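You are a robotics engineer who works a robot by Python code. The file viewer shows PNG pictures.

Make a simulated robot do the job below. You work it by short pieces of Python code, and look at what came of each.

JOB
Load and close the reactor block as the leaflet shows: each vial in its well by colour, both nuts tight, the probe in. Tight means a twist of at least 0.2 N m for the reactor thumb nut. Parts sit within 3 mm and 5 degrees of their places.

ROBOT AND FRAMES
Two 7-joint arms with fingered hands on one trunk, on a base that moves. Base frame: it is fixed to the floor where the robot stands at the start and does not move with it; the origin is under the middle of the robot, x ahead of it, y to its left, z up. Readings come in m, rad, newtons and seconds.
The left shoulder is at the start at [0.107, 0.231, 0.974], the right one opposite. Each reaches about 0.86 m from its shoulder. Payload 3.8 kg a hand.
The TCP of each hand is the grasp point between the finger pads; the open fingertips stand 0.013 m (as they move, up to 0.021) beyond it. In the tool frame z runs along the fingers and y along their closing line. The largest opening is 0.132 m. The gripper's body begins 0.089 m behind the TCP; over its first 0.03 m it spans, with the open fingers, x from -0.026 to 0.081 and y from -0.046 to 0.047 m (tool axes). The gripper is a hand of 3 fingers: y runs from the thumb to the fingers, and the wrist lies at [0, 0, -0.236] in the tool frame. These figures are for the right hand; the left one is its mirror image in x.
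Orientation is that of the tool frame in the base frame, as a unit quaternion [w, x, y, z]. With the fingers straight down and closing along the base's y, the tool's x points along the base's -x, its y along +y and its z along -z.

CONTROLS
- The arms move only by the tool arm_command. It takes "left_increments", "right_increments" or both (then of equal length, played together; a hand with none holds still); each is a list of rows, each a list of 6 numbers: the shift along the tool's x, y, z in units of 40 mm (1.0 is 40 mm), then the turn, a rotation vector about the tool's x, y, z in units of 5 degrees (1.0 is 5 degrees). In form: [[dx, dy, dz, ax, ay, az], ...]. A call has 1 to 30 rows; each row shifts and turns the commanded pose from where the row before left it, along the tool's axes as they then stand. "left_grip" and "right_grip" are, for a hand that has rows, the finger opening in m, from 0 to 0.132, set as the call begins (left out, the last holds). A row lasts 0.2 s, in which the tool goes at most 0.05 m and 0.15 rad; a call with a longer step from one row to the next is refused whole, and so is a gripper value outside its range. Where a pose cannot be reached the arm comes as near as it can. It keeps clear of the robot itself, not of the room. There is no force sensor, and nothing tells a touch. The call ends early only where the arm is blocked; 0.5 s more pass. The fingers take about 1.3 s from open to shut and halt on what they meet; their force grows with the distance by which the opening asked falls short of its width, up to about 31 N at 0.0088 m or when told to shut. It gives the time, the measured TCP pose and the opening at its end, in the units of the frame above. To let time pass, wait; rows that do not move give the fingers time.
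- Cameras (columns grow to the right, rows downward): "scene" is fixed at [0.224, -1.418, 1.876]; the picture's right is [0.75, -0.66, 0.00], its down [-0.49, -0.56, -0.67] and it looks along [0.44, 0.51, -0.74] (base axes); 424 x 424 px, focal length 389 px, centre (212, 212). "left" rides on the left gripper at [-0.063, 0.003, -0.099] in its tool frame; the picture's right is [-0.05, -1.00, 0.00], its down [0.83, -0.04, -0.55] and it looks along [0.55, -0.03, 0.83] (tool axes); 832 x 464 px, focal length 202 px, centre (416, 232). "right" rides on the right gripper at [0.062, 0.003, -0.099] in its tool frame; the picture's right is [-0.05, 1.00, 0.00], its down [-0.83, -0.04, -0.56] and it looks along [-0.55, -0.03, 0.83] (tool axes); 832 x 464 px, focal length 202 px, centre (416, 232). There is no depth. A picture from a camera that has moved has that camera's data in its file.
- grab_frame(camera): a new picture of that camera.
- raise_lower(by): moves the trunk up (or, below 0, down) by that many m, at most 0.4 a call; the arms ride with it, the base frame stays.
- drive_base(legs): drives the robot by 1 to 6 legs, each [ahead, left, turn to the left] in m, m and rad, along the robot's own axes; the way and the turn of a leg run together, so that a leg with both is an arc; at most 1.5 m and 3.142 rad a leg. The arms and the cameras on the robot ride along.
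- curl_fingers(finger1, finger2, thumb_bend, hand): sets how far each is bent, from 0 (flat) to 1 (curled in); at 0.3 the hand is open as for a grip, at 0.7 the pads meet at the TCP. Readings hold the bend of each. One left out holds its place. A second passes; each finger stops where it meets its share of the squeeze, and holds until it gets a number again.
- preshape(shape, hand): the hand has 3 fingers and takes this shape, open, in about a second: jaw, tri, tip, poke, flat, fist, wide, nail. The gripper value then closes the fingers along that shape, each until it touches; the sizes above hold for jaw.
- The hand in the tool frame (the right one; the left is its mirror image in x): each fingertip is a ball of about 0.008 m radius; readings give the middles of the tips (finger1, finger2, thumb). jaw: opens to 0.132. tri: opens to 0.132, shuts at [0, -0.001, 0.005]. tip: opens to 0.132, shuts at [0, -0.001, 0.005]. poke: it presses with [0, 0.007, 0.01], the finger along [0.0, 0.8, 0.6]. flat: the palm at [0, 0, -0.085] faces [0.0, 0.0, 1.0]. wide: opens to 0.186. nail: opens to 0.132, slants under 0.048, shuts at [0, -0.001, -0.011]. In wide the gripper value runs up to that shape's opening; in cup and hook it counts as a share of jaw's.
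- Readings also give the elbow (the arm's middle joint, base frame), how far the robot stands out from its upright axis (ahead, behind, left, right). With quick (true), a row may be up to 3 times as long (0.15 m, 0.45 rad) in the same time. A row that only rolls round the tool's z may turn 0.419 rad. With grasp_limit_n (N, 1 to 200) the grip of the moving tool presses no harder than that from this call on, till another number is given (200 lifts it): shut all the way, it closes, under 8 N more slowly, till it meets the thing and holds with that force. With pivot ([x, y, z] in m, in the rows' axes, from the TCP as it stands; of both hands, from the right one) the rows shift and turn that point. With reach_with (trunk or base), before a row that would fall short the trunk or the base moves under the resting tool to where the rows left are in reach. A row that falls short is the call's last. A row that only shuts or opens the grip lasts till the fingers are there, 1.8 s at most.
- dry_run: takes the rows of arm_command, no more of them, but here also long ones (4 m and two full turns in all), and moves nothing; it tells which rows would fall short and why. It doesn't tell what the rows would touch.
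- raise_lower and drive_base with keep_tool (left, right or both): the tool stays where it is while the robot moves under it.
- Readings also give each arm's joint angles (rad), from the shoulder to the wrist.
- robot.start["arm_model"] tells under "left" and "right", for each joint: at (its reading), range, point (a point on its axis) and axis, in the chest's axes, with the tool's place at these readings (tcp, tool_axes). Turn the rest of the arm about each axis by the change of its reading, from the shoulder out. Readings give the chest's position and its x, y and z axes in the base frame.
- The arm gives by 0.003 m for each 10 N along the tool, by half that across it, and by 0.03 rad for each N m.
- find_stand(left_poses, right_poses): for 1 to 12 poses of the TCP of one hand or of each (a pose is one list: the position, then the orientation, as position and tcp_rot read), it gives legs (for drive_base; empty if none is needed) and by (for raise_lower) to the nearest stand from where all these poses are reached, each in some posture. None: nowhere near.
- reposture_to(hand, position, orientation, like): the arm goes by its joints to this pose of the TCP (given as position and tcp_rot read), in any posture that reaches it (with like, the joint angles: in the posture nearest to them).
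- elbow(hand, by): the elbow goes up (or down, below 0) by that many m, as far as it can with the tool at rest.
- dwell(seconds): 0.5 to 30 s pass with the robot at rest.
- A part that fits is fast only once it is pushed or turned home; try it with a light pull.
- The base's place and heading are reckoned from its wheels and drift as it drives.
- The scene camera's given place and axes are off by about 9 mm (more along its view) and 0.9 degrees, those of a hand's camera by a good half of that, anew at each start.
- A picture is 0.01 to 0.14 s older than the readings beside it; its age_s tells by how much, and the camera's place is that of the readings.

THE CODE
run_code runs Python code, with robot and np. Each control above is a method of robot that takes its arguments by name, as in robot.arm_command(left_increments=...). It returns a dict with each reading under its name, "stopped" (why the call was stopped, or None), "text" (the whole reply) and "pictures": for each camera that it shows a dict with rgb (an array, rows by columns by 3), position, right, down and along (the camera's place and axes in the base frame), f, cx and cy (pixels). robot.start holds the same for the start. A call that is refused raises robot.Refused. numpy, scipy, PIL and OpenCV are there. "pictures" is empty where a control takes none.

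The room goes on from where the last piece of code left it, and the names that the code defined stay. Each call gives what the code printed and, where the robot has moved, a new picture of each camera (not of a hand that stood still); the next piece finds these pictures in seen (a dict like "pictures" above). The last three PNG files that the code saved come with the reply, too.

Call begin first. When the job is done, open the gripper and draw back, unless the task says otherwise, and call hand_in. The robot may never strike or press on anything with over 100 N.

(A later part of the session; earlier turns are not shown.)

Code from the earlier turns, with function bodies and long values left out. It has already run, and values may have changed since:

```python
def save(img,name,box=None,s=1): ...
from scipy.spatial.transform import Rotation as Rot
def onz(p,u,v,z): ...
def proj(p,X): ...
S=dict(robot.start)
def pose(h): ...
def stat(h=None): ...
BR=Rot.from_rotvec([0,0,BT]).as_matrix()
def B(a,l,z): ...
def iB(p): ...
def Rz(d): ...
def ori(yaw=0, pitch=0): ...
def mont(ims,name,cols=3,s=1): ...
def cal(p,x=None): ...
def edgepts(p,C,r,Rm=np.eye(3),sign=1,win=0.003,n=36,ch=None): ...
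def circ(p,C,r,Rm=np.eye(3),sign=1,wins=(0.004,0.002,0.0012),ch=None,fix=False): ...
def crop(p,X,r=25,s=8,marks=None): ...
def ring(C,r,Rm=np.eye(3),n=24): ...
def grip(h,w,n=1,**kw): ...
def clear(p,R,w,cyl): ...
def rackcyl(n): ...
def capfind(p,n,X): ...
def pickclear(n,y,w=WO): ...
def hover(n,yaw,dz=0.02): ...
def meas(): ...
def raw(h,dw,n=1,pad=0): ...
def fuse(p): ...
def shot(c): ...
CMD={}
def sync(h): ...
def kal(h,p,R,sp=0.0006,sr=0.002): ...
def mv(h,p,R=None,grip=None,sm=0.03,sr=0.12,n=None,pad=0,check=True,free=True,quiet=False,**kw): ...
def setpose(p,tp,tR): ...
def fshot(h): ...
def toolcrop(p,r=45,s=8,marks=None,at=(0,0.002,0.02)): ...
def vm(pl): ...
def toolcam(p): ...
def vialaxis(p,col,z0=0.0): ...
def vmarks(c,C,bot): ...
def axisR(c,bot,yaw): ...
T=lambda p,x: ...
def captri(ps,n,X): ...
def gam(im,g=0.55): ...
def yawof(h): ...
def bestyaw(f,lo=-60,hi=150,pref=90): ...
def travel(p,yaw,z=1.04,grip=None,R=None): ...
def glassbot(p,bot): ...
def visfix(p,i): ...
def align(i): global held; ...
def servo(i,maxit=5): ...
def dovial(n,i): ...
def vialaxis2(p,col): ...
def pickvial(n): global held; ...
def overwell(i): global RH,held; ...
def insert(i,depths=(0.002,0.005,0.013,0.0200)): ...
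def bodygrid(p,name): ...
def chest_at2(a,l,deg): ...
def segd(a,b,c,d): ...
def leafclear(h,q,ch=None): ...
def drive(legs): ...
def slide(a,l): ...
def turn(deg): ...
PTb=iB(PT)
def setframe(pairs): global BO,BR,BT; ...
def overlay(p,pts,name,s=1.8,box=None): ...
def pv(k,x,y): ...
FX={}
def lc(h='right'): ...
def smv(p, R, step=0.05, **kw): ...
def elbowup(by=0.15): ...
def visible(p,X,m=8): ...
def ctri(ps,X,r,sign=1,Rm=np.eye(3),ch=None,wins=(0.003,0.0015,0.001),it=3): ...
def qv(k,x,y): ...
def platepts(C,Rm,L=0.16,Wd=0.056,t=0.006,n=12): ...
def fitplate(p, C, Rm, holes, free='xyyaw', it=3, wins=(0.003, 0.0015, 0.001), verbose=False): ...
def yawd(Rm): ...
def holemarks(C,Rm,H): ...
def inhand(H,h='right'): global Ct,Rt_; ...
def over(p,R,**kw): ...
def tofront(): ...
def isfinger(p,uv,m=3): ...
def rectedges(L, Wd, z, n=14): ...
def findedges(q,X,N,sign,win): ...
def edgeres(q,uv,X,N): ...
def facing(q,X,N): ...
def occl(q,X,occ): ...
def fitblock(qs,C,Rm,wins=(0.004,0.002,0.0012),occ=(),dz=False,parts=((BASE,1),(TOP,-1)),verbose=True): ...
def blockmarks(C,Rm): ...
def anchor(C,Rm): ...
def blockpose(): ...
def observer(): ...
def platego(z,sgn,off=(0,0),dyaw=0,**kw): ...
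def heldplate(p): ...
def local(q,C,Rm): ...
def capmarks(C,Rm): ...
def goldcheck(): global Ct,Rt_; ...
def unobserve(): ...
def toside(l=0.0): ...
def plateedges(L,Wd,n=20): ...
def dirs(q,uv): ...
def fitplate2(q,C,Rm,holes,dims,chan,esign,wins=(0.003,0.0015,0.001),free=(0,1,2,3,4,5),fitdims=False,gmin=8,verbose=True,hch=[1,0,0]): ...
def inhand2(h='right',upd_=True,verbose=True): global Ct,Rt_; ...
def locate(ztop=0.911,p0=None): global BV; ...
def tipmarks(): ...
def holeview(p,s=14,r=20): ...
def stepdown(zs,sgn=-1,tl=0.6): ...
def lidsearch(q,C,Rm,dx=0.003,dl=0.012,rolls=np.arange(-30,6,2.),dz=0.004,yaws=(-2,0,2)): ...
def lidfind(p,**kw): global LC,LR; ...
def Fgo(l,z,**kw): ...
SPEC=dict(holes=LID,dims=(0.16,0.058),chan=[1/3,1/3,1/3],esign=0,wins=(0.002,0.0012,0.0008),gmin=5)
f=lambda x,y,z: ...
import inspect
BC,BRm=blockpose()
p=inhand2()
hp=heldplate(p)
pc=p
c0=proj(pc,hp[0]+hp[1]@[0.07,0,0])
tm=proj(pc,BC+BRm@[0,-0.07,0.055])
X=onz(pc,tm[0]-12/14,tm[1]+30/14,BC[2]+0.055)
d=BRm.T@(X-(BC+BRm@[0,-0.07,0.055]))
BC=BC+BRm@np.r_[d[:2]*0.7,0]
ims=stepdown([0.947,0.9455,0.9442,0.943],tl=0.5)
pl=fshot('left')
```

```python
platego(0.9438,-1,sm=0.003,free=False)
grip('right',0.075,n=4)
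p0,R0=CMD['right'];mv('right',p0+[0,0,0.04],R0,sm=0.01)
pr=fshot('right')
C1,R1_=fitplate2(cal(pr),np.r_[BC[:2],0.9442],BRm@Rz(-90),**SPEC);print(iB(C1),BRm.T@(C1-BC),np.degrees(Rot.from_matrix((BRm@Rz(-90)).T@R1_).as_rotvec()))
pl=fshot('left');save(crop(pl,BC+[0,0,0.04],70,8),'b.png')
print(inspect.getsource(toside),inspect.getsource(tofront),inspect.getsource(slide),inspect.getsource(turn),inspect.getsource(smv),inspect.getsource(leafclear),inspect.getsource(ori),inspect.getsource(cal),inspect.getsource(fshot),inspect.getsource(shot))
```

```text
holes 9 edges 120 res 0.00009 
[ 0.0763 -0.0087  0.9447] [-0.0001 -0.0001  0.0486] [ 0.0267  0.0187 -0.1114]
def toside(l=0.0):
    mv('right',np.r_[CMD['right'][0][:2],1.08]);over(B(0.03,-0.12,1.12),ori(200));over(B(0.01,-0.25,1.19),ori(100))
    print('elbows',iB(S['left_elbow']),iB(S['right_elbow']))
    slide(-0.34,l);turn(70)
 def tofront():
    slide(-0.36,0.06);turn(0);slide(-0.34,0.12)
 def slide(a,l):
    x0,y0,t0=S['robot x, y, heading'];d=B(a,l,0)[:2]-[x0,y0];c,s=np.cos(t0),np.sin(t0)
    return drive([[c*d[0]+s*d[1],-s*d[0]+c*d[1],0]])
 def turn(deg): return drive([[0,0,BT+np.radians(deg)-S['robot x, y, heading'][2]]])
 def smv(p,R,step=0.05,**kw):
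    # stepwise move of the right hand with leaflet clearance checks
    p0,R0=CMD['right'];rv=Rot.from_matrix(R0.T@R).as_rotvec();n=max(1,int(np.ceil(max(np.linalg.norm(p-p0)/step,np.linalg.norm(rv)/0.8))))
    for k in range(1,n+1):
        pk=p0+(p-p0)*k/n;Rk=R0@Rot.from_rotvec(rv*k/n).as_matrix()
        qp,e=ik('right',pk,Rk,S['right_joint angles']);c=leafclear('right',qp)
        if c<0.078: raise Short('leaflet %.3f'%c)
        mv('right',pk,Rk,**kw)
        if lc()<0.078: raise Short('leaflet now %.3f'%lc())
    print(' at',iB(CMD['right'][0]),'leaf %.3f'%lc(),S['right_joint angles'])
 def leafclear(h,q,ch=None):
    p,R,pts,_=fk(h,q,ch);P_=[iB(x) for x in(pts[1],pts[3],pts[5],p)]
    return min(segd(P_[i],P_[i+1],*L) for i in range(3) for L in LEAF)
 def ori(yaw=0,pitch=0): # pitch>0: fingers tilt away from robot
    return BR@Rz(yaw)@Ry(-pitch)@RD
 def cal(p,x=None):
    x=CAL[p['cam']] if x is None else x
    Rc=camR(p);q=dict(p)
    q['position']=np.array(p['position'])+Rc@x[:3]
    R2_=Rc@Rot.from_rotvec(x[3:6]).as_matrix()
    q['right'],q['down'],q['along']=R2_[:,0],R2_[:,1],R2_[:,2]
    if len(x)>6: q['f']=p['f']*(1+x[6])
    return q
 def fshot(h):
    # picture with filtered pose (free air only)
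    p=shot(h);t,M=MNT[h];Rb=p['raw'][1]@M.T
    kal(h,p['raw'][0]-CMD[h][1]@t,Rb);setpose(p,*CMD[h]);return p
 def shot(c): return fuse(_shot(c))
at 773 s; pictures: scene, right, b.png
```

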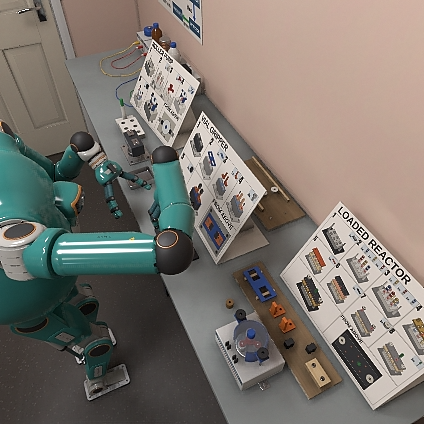

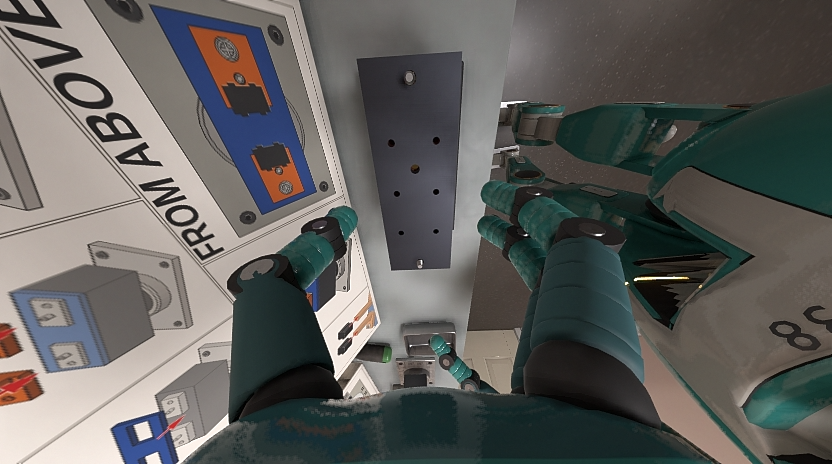

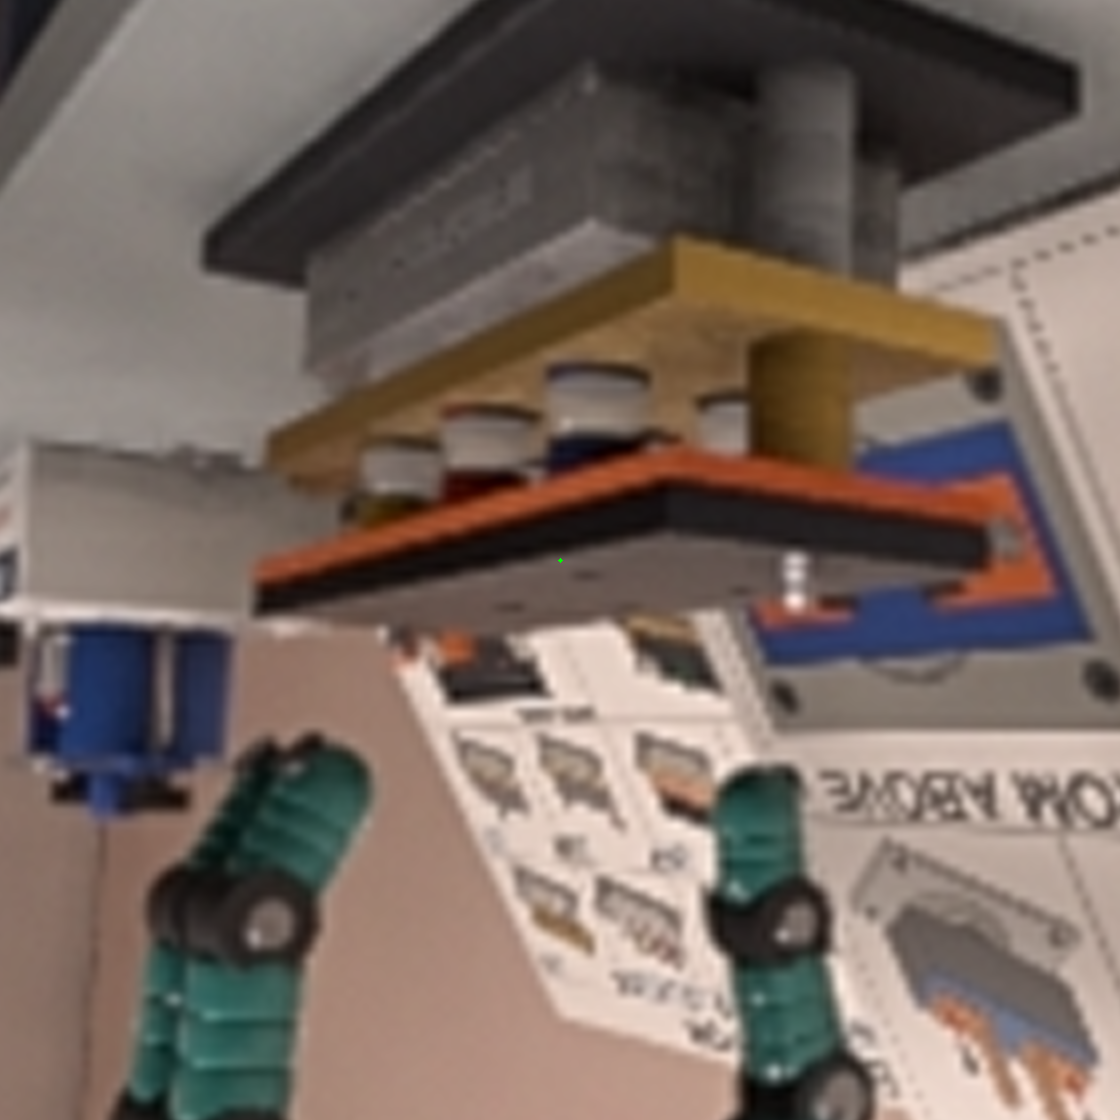

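```python
LIDb=iB(C1).copy();LIDR=BR.T@R1_;print(LIDb,LIDR)
LID=dict(SPEC)
unobserve()
mv('right',np.r_[CMD['right'][0][:2],1.06]);over(B(0.03,-0.12,1.12),ori(95));over(B(0.01,-0.25,1.19),ori(100))
print('elbows',iB(S['left_elbow']),iB(S['right_elbow']))
slide(-0.34,0.0);turn(70)
stat()
pr=fshot('right');pl=fshot('left')
overlay
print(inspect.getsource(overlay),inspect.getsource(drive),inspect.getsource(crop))
```

```text
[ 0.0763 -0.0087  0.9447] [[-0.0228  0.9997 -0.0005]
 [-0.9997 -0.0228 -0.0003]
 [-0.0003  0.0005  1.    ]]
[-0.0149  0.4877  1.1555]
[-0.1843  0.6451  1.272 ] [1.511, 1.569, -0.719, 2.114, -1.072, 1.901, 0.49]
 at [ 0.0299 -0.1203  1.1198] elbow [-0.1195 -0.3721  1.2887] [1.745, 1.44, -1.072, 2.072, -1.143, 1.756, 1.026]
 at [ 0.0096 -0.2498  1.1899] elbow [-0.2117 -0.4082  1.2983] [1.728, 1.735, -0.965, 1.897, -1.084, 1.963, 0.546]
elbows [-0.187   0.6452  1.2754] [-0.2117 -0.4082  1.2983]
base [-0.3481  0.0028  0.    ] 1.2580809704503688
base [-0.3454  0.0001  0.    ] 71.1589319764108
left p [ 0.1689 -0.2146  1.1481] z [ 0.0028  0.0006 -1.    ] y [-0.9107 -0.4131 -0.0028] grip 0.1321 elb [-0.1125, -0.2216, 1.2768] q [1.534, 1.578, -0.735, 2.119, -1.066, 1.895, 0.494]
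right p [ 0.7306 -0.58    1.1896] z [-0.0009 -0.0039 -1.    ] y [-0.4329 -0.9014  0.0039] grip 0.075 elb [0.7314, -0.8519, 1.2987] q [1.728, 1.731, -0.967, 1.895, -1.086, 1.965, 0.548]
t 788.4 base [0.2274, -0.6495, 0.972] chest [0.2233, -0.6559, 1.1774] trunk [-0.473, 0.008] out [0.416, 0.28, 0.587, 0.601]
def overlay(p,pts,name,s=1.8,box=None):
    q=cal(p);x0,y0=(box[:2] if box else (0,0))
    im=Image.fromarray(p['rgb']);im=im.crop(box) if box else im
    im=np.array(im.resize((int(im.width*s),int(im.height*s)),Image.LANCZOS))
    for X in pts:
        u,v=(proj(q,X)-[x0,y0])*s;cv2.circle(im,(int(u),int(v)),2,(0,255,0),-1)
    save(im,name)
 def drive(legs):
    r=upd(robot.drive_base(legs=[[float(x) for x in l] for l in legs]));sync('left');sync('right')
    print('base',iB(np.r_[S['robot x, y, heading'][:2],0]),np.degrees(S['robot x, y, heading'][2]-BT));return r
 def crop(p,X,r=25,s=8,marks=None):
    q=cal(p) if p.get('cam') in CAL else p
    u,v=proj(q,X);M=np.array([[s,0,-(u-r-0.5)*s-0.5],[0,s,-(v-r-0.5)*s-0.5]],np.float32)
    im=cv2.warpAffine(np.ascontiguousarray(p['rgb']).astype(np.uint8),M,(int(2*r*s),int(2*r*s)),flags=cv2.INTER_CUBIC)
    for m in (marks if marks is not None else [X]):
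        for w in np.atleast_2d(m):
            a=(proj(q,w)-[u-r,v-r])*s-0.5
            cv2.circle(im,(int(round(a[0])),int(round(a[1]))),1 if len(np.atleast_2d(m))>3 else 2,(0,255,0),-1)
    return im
at 788 s; pictures: scene, right, left
```

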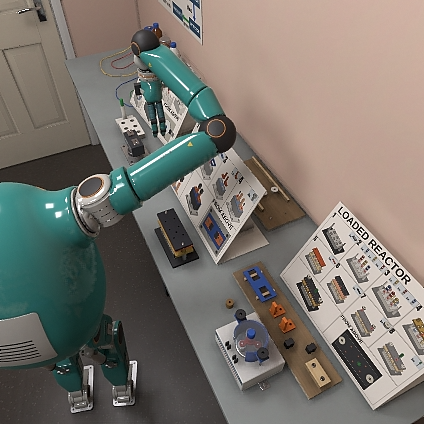

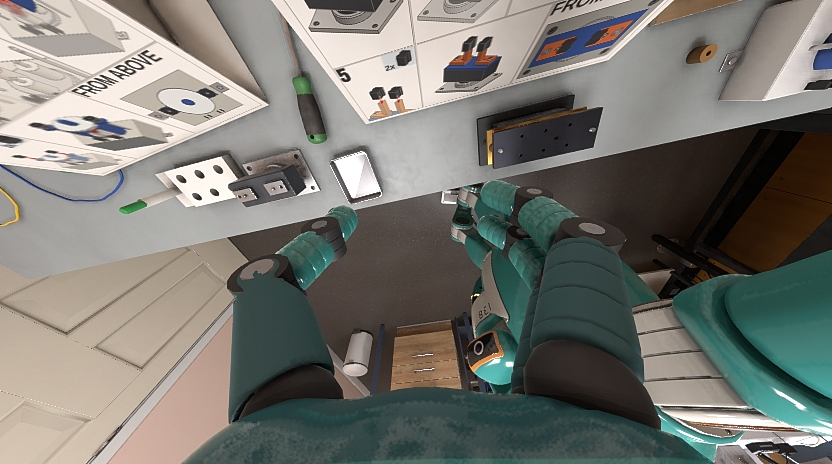

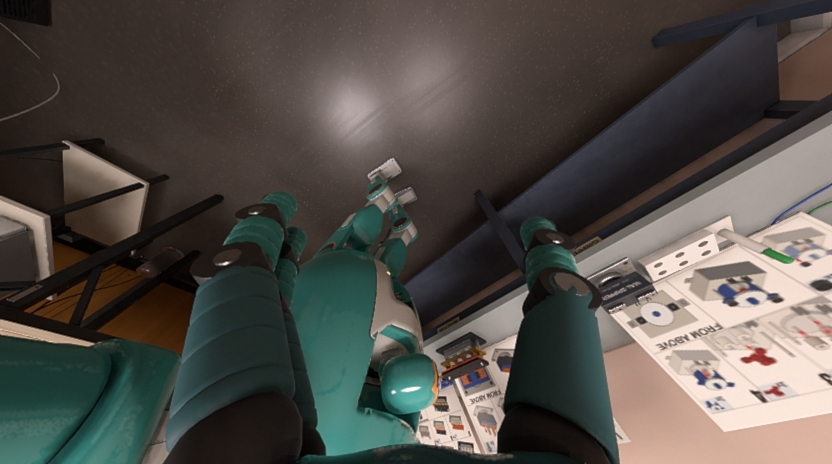

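```python
RCb=np.array([0.1882,0.7026,0.8785])
SL2=LIDb+LIDR@[-0.07,0,0.0063];SR2=LIDb+LIDR@[0.07,0,0.0063];print(SL2,SR2,PTb)
mont([crop(pr,B(*x),20,12) for x in (SL2,SR2,PTb,RCb)],'a.png',4)
```

```text
[0.0779 0.0613 0.951 ] [ 0.0747 -0.0787  0.951 ] [0.148  0.7295 0.9624]
at 788 s; pictures: a.png
```

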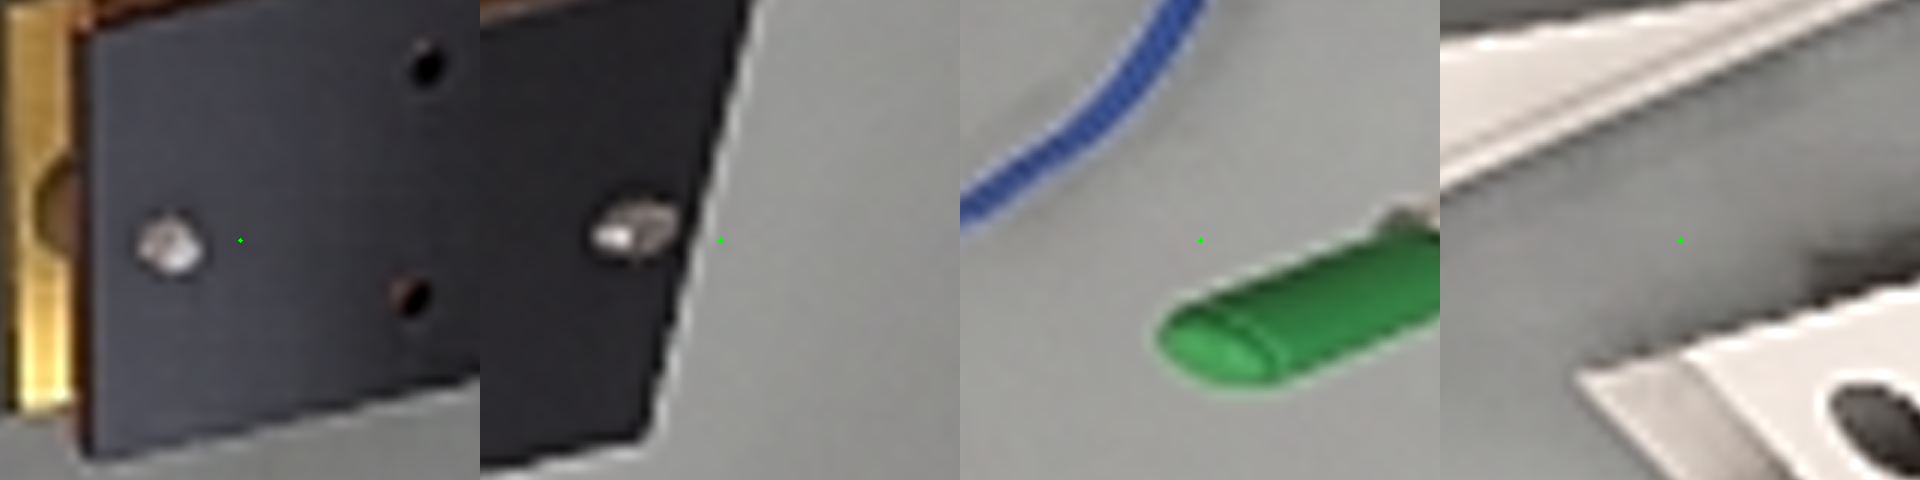

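```python
def pick(p,Xb,dx,dy,s=12):
    q=cal(p);u,v=proj(q,B(*Xb));return (np.array(Xb),onz(q,u+dx/s,v+dy/s,Xb[2]))
prs=[pick(pr,SL2,-60,15),pick(pr,SR2,-60,-15),pick(pr,PTb,18,107),pick(pr,RCb,2,112)]
setframe(prs)
print([np.round((iB(b)-a)*1000,1) for a,b in prs])
print(iB(np.r_[S['robot x, y, heading'][:2],0]),iB(CMD['right'][0]),FX)
slide(-0.26,0.0)
print(iB(CMD['right'][0]),lc())
```

```text
frame shift [0.0019 0.009  0.    ] deg 1.37 res 0.0030527970335707533
[array([-0.6, -3. , -0. ]), array([-0.2, -2.8, -0. ]), array([ 1. ,  2.7, -0. ]), array([-0.3,  3.1, -0. ])]
[-0.3474 -0.0007  0.    ] [0.1239 0.1893 1.1891] {'g_far': array([0.5221, 0.0949, 0.9147]), 'g_near': array([0.3824, 0.099 , 0.9143]), 'g_probe': array([0.4704, 0.0963, 0.8946]), 'm_far': array([0.5015, 0.193 , 0.8908]), 'm_probe': array([0.4135, 0.1916, 0.8905]), 'm_near': array([0.3615, 0.1902, 0.8912]), 'l_far': array([ 0.4991, -0.0388,  0.8928]), 'l_near': array([ 0.3584, -0.0353,  0.8911]), 'l_probe': array([ 0.4109, -0.0353,  0.894 ]), 'n_far': array([0.4843, 0.0317, 0.8879]), 'n_near': array([0.4401, 0.0356, 0.8877]), 'gusset_R': array([ 0.2795, -0.0651,  1.0694]), 'gusset_L': array([0.2909, 0.181 , 1.0748]), 'board': array([ 0.5222, -0.1107,  0.8677])}
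base [-0.2567  0.0002  0.    ] 69.72808394964262
[0.2119 0.1884 1.1897] 0.12637309972257024
at 790 s; pictures: scene, right, left
```

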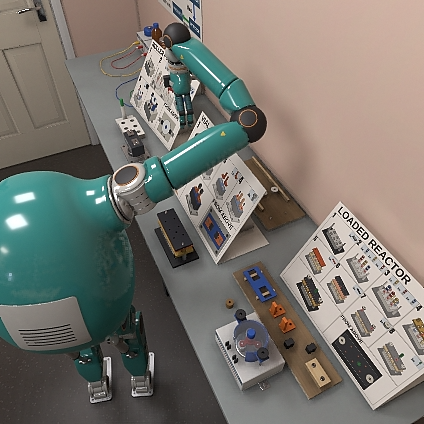

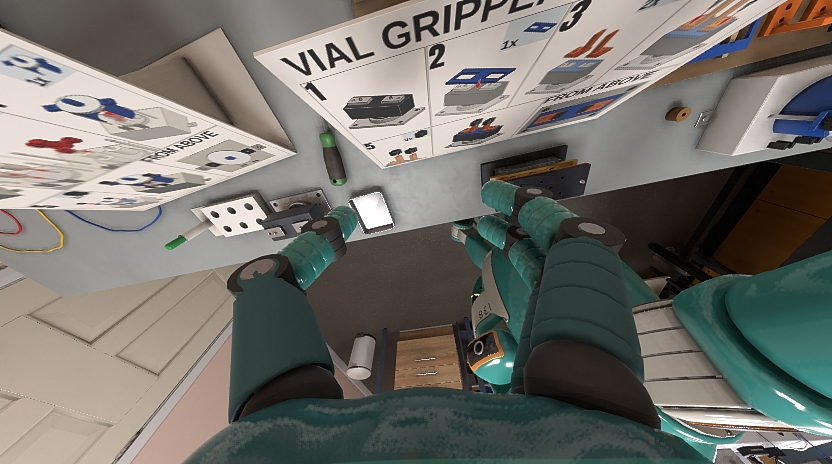

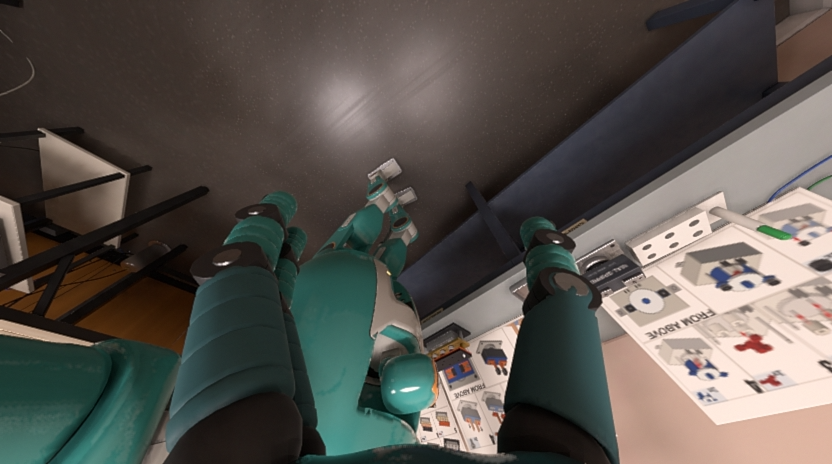

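```python
over(B(0.3,0.04,1.18),ori(90))
over(B(0.435,0.035,1.17),ori(5))
smv(B(0.44,0.035,1.0),ori(0))
pr=fshot('right');NV=[pr]
save(crop(pr,B(0.46,0.033,0.885),60,9,[B(*FX['n_near']),B(*FX['n_far'])]),'a.png')
```

```text
at [0.3    0.0392 1.1799] elbow [ 0.2128 -0.2296  1.32  ] [1.466, 2.281, -0.969, 1.908, -1.035, 1.855, 1.344]
 at [0.4353 0.0356 1.1709] elbow [ 0.243  -0.1753  1.3173] [1.206, 2.107, -0.902, 1.37, -1.203, 1.841, 2.426]
 at [0.4404 0.0353 1.0004] leaf 0.126 [1.068, 2.128, -1.302, 1.595, -1.108, 1.271, 2.499]
at 802 s; pictures: scene, right, a.png
```

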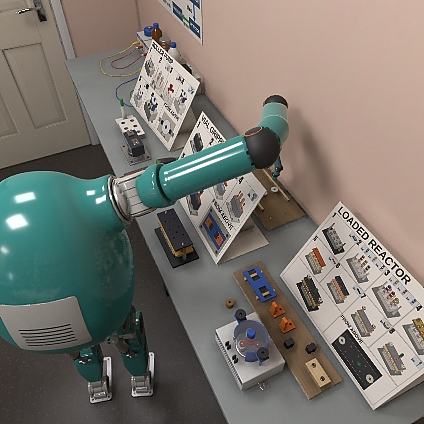

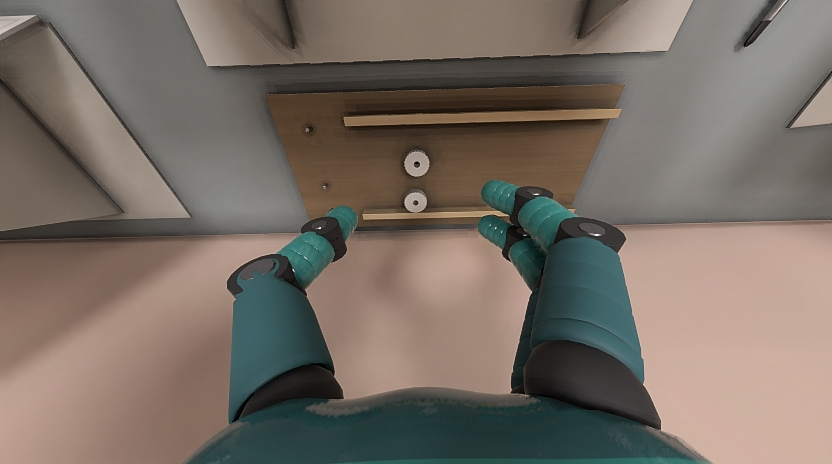

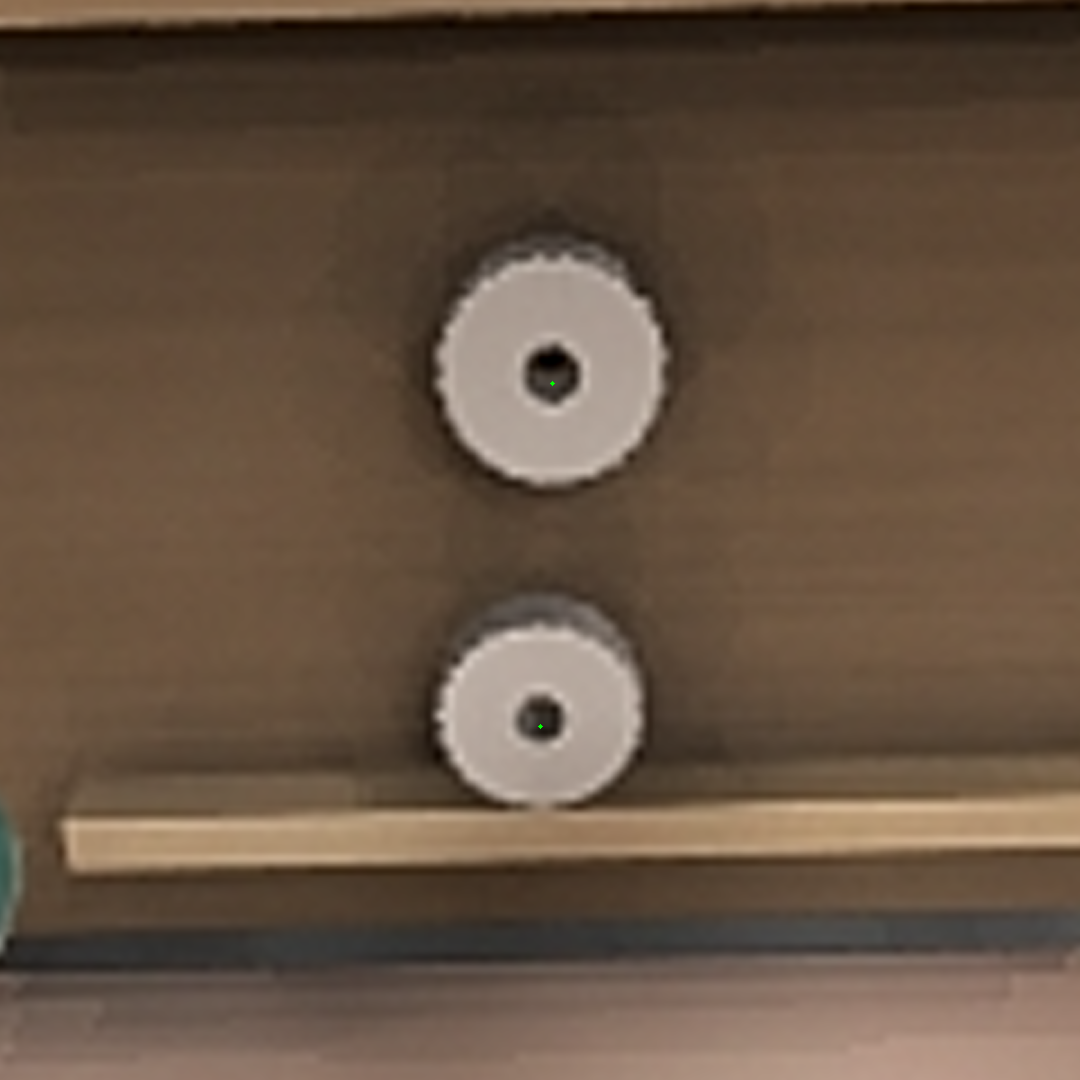

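```python
grip('right',0.05,n=4)
smv(B(0.44,0.035,0.94),ori(0));NV.append(fshot('right'))
smv(B(0.44,-0.01,0.95),ori(70));NV.append(fshot('right'))
smv(B(0.44,-0.075,0.925),ori(70));NV.append(fshot('right'))
mont([crop(p,B(0.46,0.033,0.882),45,7,[B(*FX['n_near']),B(*FX['n_far'])]) for p in NV[1:]],'a.png',3)
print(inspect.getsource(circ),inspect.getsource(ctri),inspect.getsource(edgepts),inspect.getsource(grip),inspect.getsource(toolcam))
```

```text
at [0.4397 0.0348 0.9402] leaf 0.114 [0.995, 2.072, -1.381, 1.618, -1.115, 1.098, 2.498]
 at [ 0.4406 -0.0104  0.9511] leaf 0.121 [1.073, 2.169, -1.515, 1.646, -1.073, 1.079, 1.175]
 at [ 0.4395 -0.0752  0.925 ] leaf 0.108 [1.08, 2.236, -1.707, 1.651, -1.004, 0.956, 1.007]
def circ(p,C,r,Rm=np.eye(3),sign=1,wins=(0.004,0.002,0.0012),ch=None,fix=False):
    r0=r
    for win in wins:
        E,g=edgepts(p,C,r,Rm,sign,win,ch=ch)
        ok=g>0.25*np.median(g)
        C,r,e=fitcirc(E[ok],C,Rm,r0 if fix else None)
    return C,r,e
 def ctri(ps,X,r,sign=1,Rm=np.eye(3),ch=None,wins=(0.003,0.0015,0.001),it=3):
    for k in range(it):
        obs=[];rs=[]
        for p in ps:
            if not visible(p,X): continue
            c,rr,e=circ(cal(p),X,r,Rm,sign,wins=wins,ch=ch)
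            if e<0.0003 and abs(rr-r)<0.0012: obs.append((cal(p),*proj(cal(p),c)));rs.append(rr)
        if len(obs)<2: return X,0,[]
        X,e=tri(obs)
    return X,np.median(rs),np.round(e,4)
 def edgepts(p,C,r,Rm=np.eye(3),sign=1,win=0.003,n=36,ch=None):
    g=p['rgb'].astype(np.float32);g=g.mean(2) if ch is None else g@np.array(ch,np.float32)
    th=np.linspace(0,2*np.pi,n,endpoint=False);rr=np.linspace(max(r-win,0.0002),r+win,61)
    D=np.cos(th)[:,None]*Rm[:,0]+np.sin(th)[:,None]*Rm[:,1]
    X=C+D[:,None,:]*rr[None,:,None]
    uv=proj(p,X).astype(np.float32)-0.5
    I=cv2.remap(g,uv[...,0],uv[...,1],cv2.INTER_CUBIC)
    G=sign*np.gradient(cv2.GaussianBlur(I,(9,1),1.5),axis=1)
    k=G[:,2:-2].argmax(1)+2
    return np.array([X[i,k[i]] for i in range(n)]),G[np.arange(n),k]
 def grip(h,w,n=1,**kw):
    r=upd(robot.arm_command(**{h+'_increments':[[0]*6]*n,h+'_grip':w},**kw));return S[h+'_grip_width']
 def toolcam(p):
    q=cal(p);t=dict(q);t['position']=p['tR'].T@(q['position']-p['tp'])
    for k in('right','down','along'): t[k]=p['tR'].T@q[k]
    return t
at 810 s; pictures: scene, right, a.png
```

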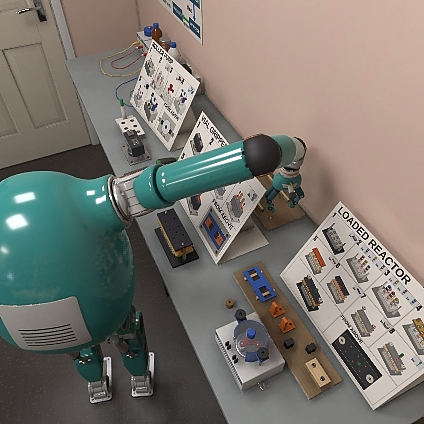

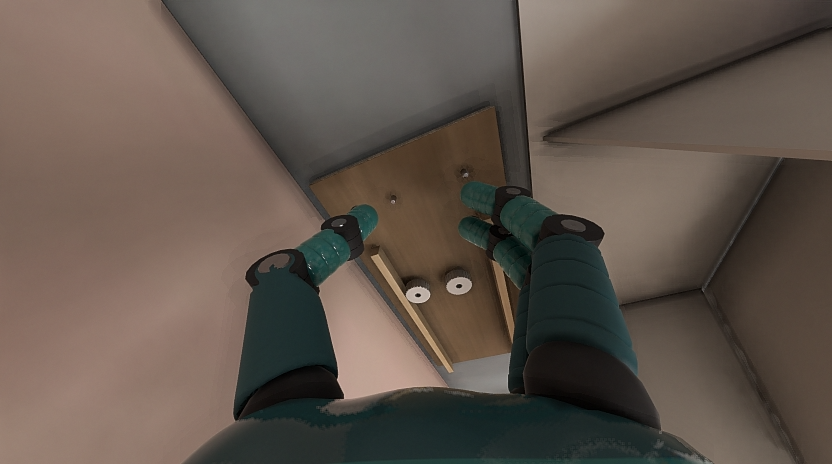

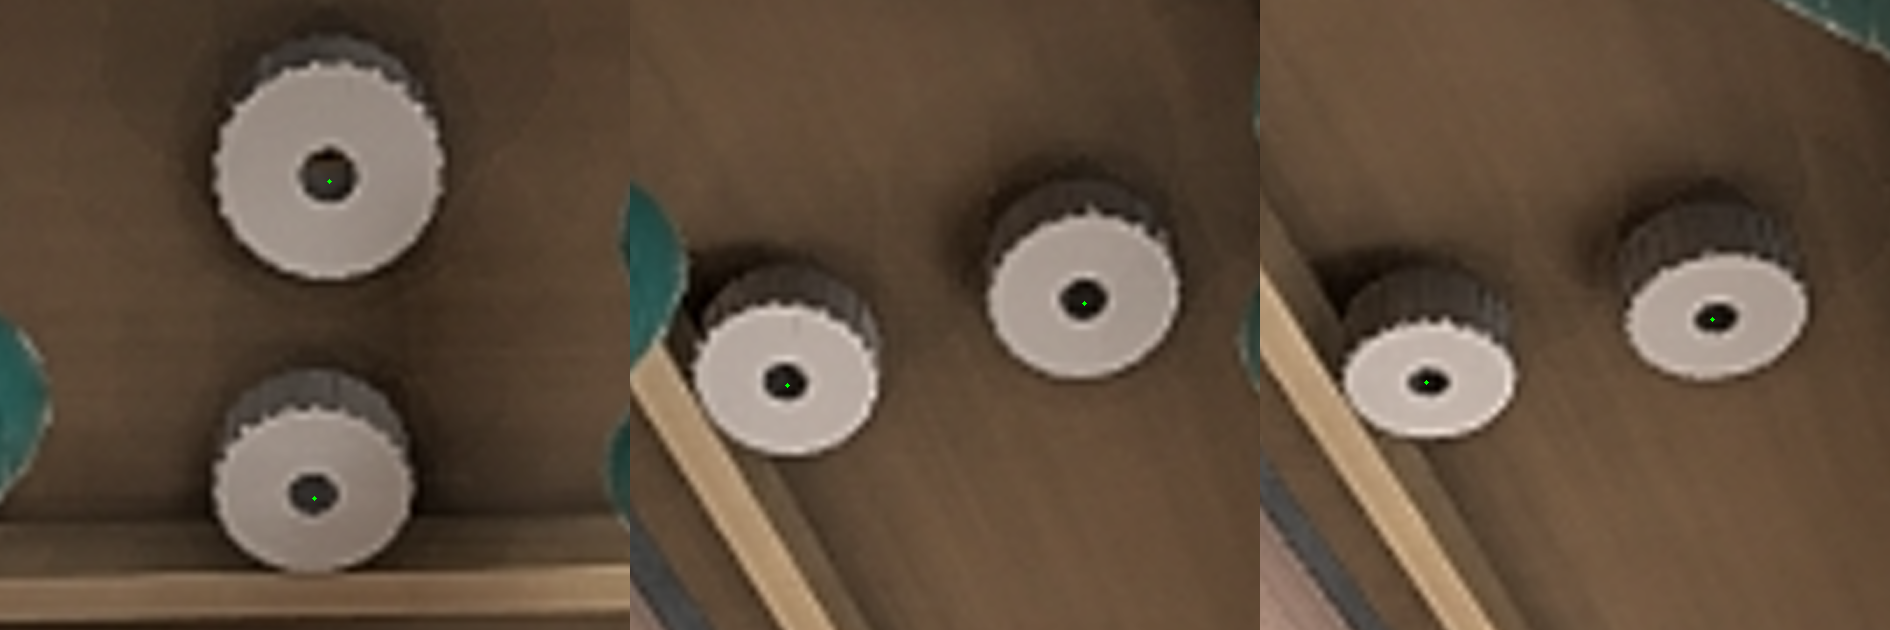

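```python
NN,r,e=ctri(NV,B(*FX['n_near']),0.0033,sign=1,wins=(0.002,0.0012,0.001));print(iB(NN),r,e)
NF,r,e=ctri(NV,B(*FX['n_far']),0.0033,sign=1,wins=(0.002,0.0012,0.001));print(iB(NF),r,e)
X,r,e=ctri(NV,NN,0.013,sign=-1,wins=(0.002,0.0012,0.001));print(iB(X),r,e)
X,r,e=ctri(NV,NF,0.013,sign=-1,wins=(0.002,0.0012,0.001));print(iB(X),r,e)
def g2(im): return (255*(im/255.)**0.6).astype(np.uint8)
mont([g2(crop(NV[i],X0-[0,0,0.007],22,16,[ring(X0-[0,0,d],0.013,n=24) for d in (0,0.014)])) for i,X0 in ((3,NN),(3,NF),(1,NF))],'a.png',3)
```

```text
[0.4395 0.0355 0.8874] 0.003208385439362995 [0.0004 0.     0.0006 0.0003]
[0.484  0.0316 0.8876] 0.0031535888944869235 [0.0005 0.0001 0.0006 0.0003]
[0.4394 0.0355 0.8875] 0.013104981024443924 [0.0004 0.     0.0006 0.0003]
[0.4837 0.0316 0.8877] 0.013124872646151722 [0.0004 0.0001 0.0005 0.0003]
at 810 s; pictures: none, as the robot has not moved
```

```python
mont([g2(crop(NV[i],X0-[0,0,0.007],22,14,[ring(X0-[0,0,d],0.013,n=24) for d in (0,0.014)])) for i,X0 in ((3,NN),(3,NF),(1,NF))],'c.png',3)
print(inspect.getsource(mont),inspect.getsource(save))
```

```text
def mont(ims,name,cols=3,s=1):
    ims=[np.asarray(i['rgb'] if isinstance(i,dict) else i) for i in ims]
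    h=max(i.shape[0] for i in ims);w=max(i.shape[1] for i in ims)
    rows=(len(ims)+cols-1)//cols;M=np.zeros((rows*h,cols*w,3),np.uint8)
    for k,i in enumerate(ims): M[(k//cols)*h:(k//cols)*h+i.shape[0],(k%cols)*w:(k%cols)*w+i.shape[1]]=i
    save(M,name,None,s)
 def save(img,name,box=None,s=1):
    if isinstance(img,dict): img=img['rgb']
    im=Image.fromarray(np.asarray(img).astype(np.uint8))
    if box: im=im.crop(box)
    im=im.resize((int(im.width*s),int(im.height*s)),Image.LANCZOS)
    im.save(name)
at 810 s; pictures: c.png
```

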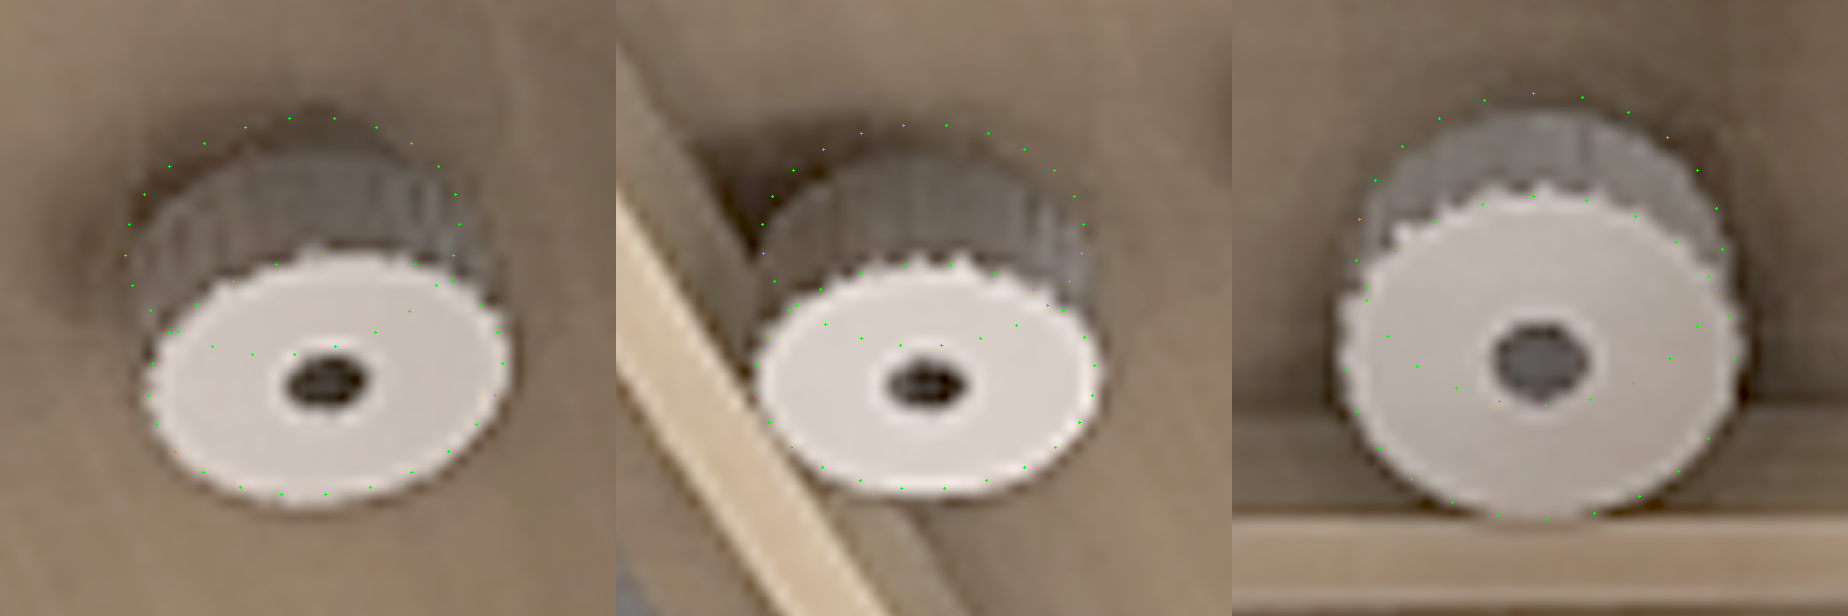

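```python
def nutfit(p,C,R=np.eye(3),r0=0.0131,verbose=True,tilt=True,cam=None):
    # fit top face of a nut (outer rim r0 and bore) in the frame of cam (default: tool frame)
    t=toolcam(p) if cam is None else cam
    from scipy.optimize import least_squares
    for win in (0.0025,0.0012,0.0008):
        E1,g1=edgepts(t,C,r0,R,-1,win,n=72);E2,g2_=edgepts(t,C,0.0032,R,1,min(win,0.0015),n=24)
        k1=g1>0.35*np.median(g1);k2=g2_>0.35*np.median(g2_)
        o=t['position'];D1=E1[k1]-o;D2=E2[k2]-o
        def res(x):
            Rn=Rot.from_rotvec(R@np.r_[x[3:5],0]).as_matrix()@R;c=C+x[:3];n=Rn[:,2]
            f=lambda D:np.linalg.norm(o+D*(((c-o)@n)/(D@n))[:,None]-c,axis=1)
            return np.r_[f(D1)-r0,f(D2)-x[5],x[3:5]*(0.002 if tilt else 1)]
        s=least_squares(res,np.r_[0,0,0,0,0,0.0032],loss='soft_l1',f_scale=0.00015,x_scale=[1e-3]*3+[0.05]*2+[1e-3])
        R=Rot.from_rotvec(R@np.r_[s.x[3:5],0]).as_matrix()@R;C=C+s.x[:3]
    if verbose: print('  nut',np.round(C*1000,2),'normal',np.round(R[:,2],3),'bore %.4f res %.5f'%(s.x[5],np.std(s.fun)),k1.sum(),k2.sum())
    return C,R
smv(B(0.44,-0.01,0.95),ori(60));smv(NN+[0,0,0.045],ori(0))
R=ori(0);tg=NN-R@[0,0.002,0.002]
smv(tg+[0,0,0.02],R,sm=0.01)
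p=fshot('right');Cn,Rn=nutfit(p,R.T@(NN-CMD['right'][0]));Cn,Rn=nutfit(p,R.T@(NN-CMD['right'][0]),tilt=False);print(R.T@(NN-CMD['right'][0]))
```

```text
at [ 0.4401 -0.0099  0.9499] leaf 0.120 [1.054, 2.166, -1.501, 1.646, -1.079, 1.079, 1.36]
 at [0.4401 0.0353 0.931 ] leaf 0.109 [0.944, 2.056, -1.356, 1.613, -1.108, 1.07, 2.501]
 at [0.4391 0.0335 0.9099] leaf 0.097 [0.918, 2.03, -1.381, 1.611, -1.11, 1.016, 2.499]
  nut [-0.04  1.58 21.92] normal [0.029 0.    1.   ] bore 0.0033 res 0.00021 72 24
  nut [-0.62  1.59 23.17] normal [0. 0. 1.] bore 0.0033 res 0.00021 72 24
[-0.0005  0.0017  0.0223]
at 815 s; pictures: scene, right
```

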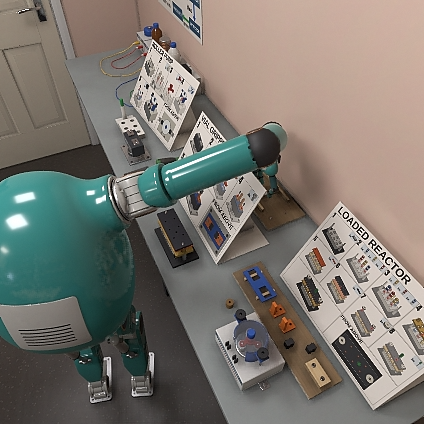

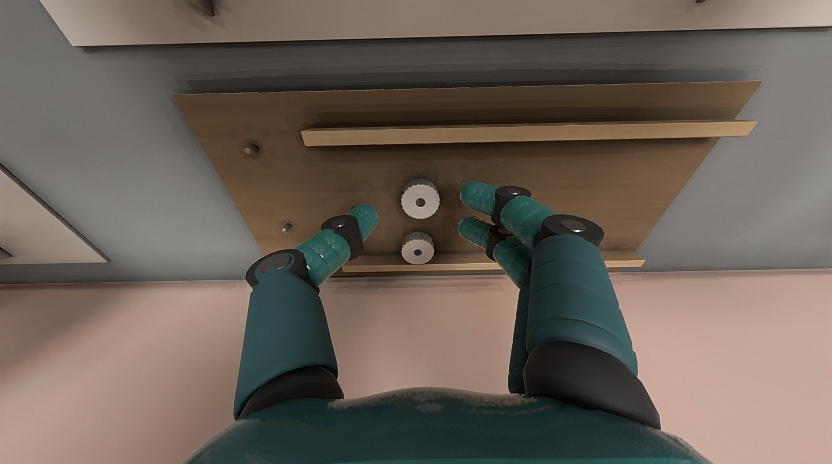

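```python
def tips(h='right'):
    k=[k for k in S if h in k and 'tip' in k.lower()];p,R=pose(h)
    return k,np.round((np.array(S[k[0]]).reshape(-1,3)-p)@R*1000,1)
print(list(S.keys()))
grip('right',0.038,n=3)
try: print(tips())
except Exception as e: print(e)
mv('right',tg+[0,0,0.006],R,sm=0.006);mv('right',tg+[0,0,0.0003],R,sm=0.003,free=False)
p=shot('right');Cn,Rn=nutfit(p,np.array([0,0.002,0.0023]),tilt=False);print(BR.T@(p['tp']-CMD['right'][0]))
save(crop(p,NN,60,7),'a.png')
```

```text
['stopped', 'text', 't', 'left_position', 'left_tcp_rot', 'left_grip_width', 'left_shape', 'left_bend', 'left_fingertips', 'left_joint angles', 'left_elbow', 'right_position', 'right_tcp_rot', 'right_grip_width', 'right_shape', 'right_bend', 'right_fingertips', 'right_joint angles', 'right_elbow', 'trunk travel left (down, up)', 'robot x, y, heading', 'stands out', 'chest position', 'chest axes', 'pictures', 'arm_model', 'right hand out of reach, approached as far as the arm can', "right joints allow a turn about the tool's z of", "left joints allow a turn about the tool's z of", 'left hand out of reach, approached as far as the arm can']
(['right_fingertips'], array([[1159.3,  575.1,  902.9],
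       [1182.8,  570.2,  903.4],
       [1157.7,  519.2,  903.3]]))
  nut [-0.59  2.18  2.35] normal [0. 0. 1.] bore 0.0033 res 0.00018 72 24
[-0.0005  0.0001  0.0003]
at 818 s; pictures: scene, right, a.png
```

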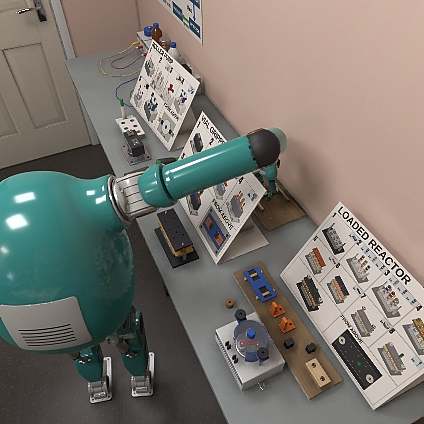

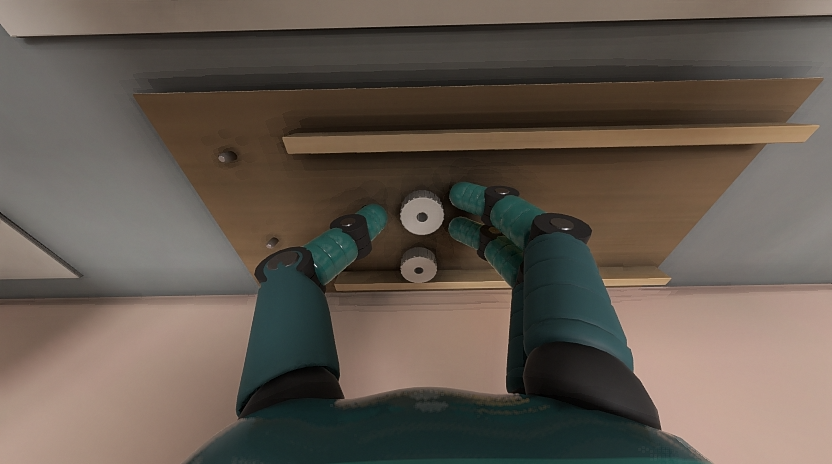

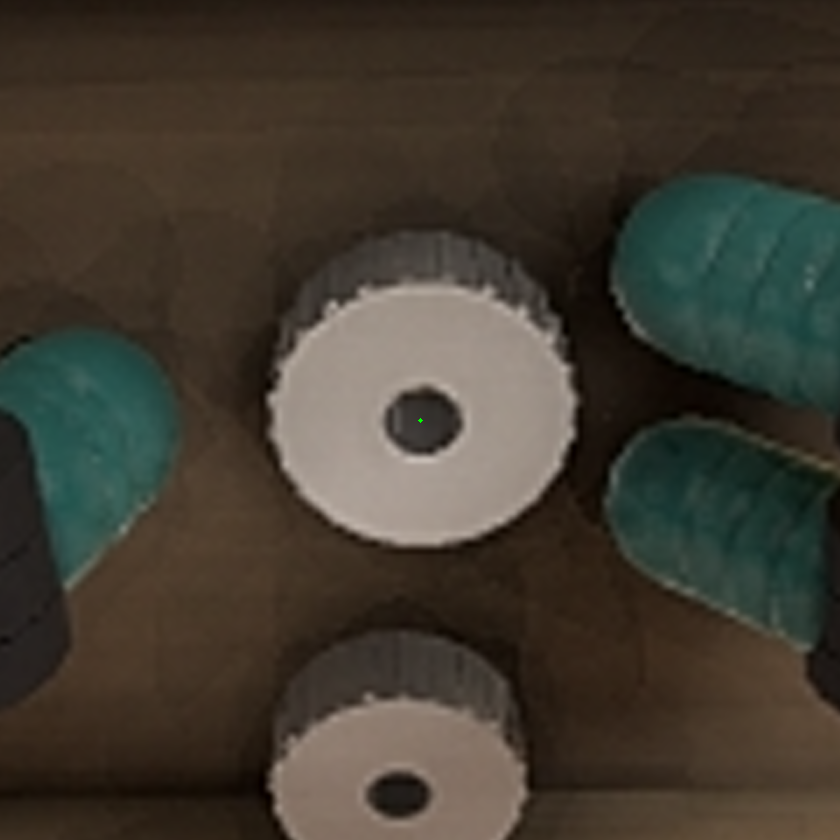

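```python
def tips(h='right'): return np.round(np.array(S[h+'_fingertips']).reshape(-1,3)*1000,1).tolist()
print(tips())
w=grip('right',0.0,n=1,grasp_limit_n=10);print(w,tips(),S['right_bend'])
p=shot('right');Cn,Rn=nutfit(p,np.array([0,0.002,0.0023]))
mv('right',tg+[0,0,0.006],R,sm=0.003);mv('right',tg+[0,0,0.025],R,sm=0.008)
p=shot('right');Cn,Rn=nutfit(p,Cn,Rn);nutfit(p,Cn,tilt=False);print(S['right_grip_width'],tips())
save(crop(p,p['tp']+p['tR']@Cn,45,9),'a.png')
```

```text
[[12.1, 26.6, 4.7], [-11.9, 27.4, 4.2], [0.2, -28.1, 4.4]]
0.0199 [[11.6, 16.8, 4.4], [-11.9, 17.9, 4.3], [0.1, -16.0, 4.4]] [0.65, 0.64, 0.64]
  nut [-1.48  2.08  3.26] normal [-0.027 -0.023  0.999] bore 0.0034 res 0.00031 65 24
  nut [-1.28  2.92  2.98] normal [-0.003 -0.037  0.999] bore 0.0034 res 0.00029 58 24
  nut [-1.35  2.91  3.08] normal [-0. -0.  1.] bore 0.0034 res 0.00029 57 24
0.0199 [[11.6, 14.9, 4.2], [-11.9, 17.9, 4.3], [0.0, -16.9, 2.6]]
at 821 s; pictures: scene, right, a.png
```

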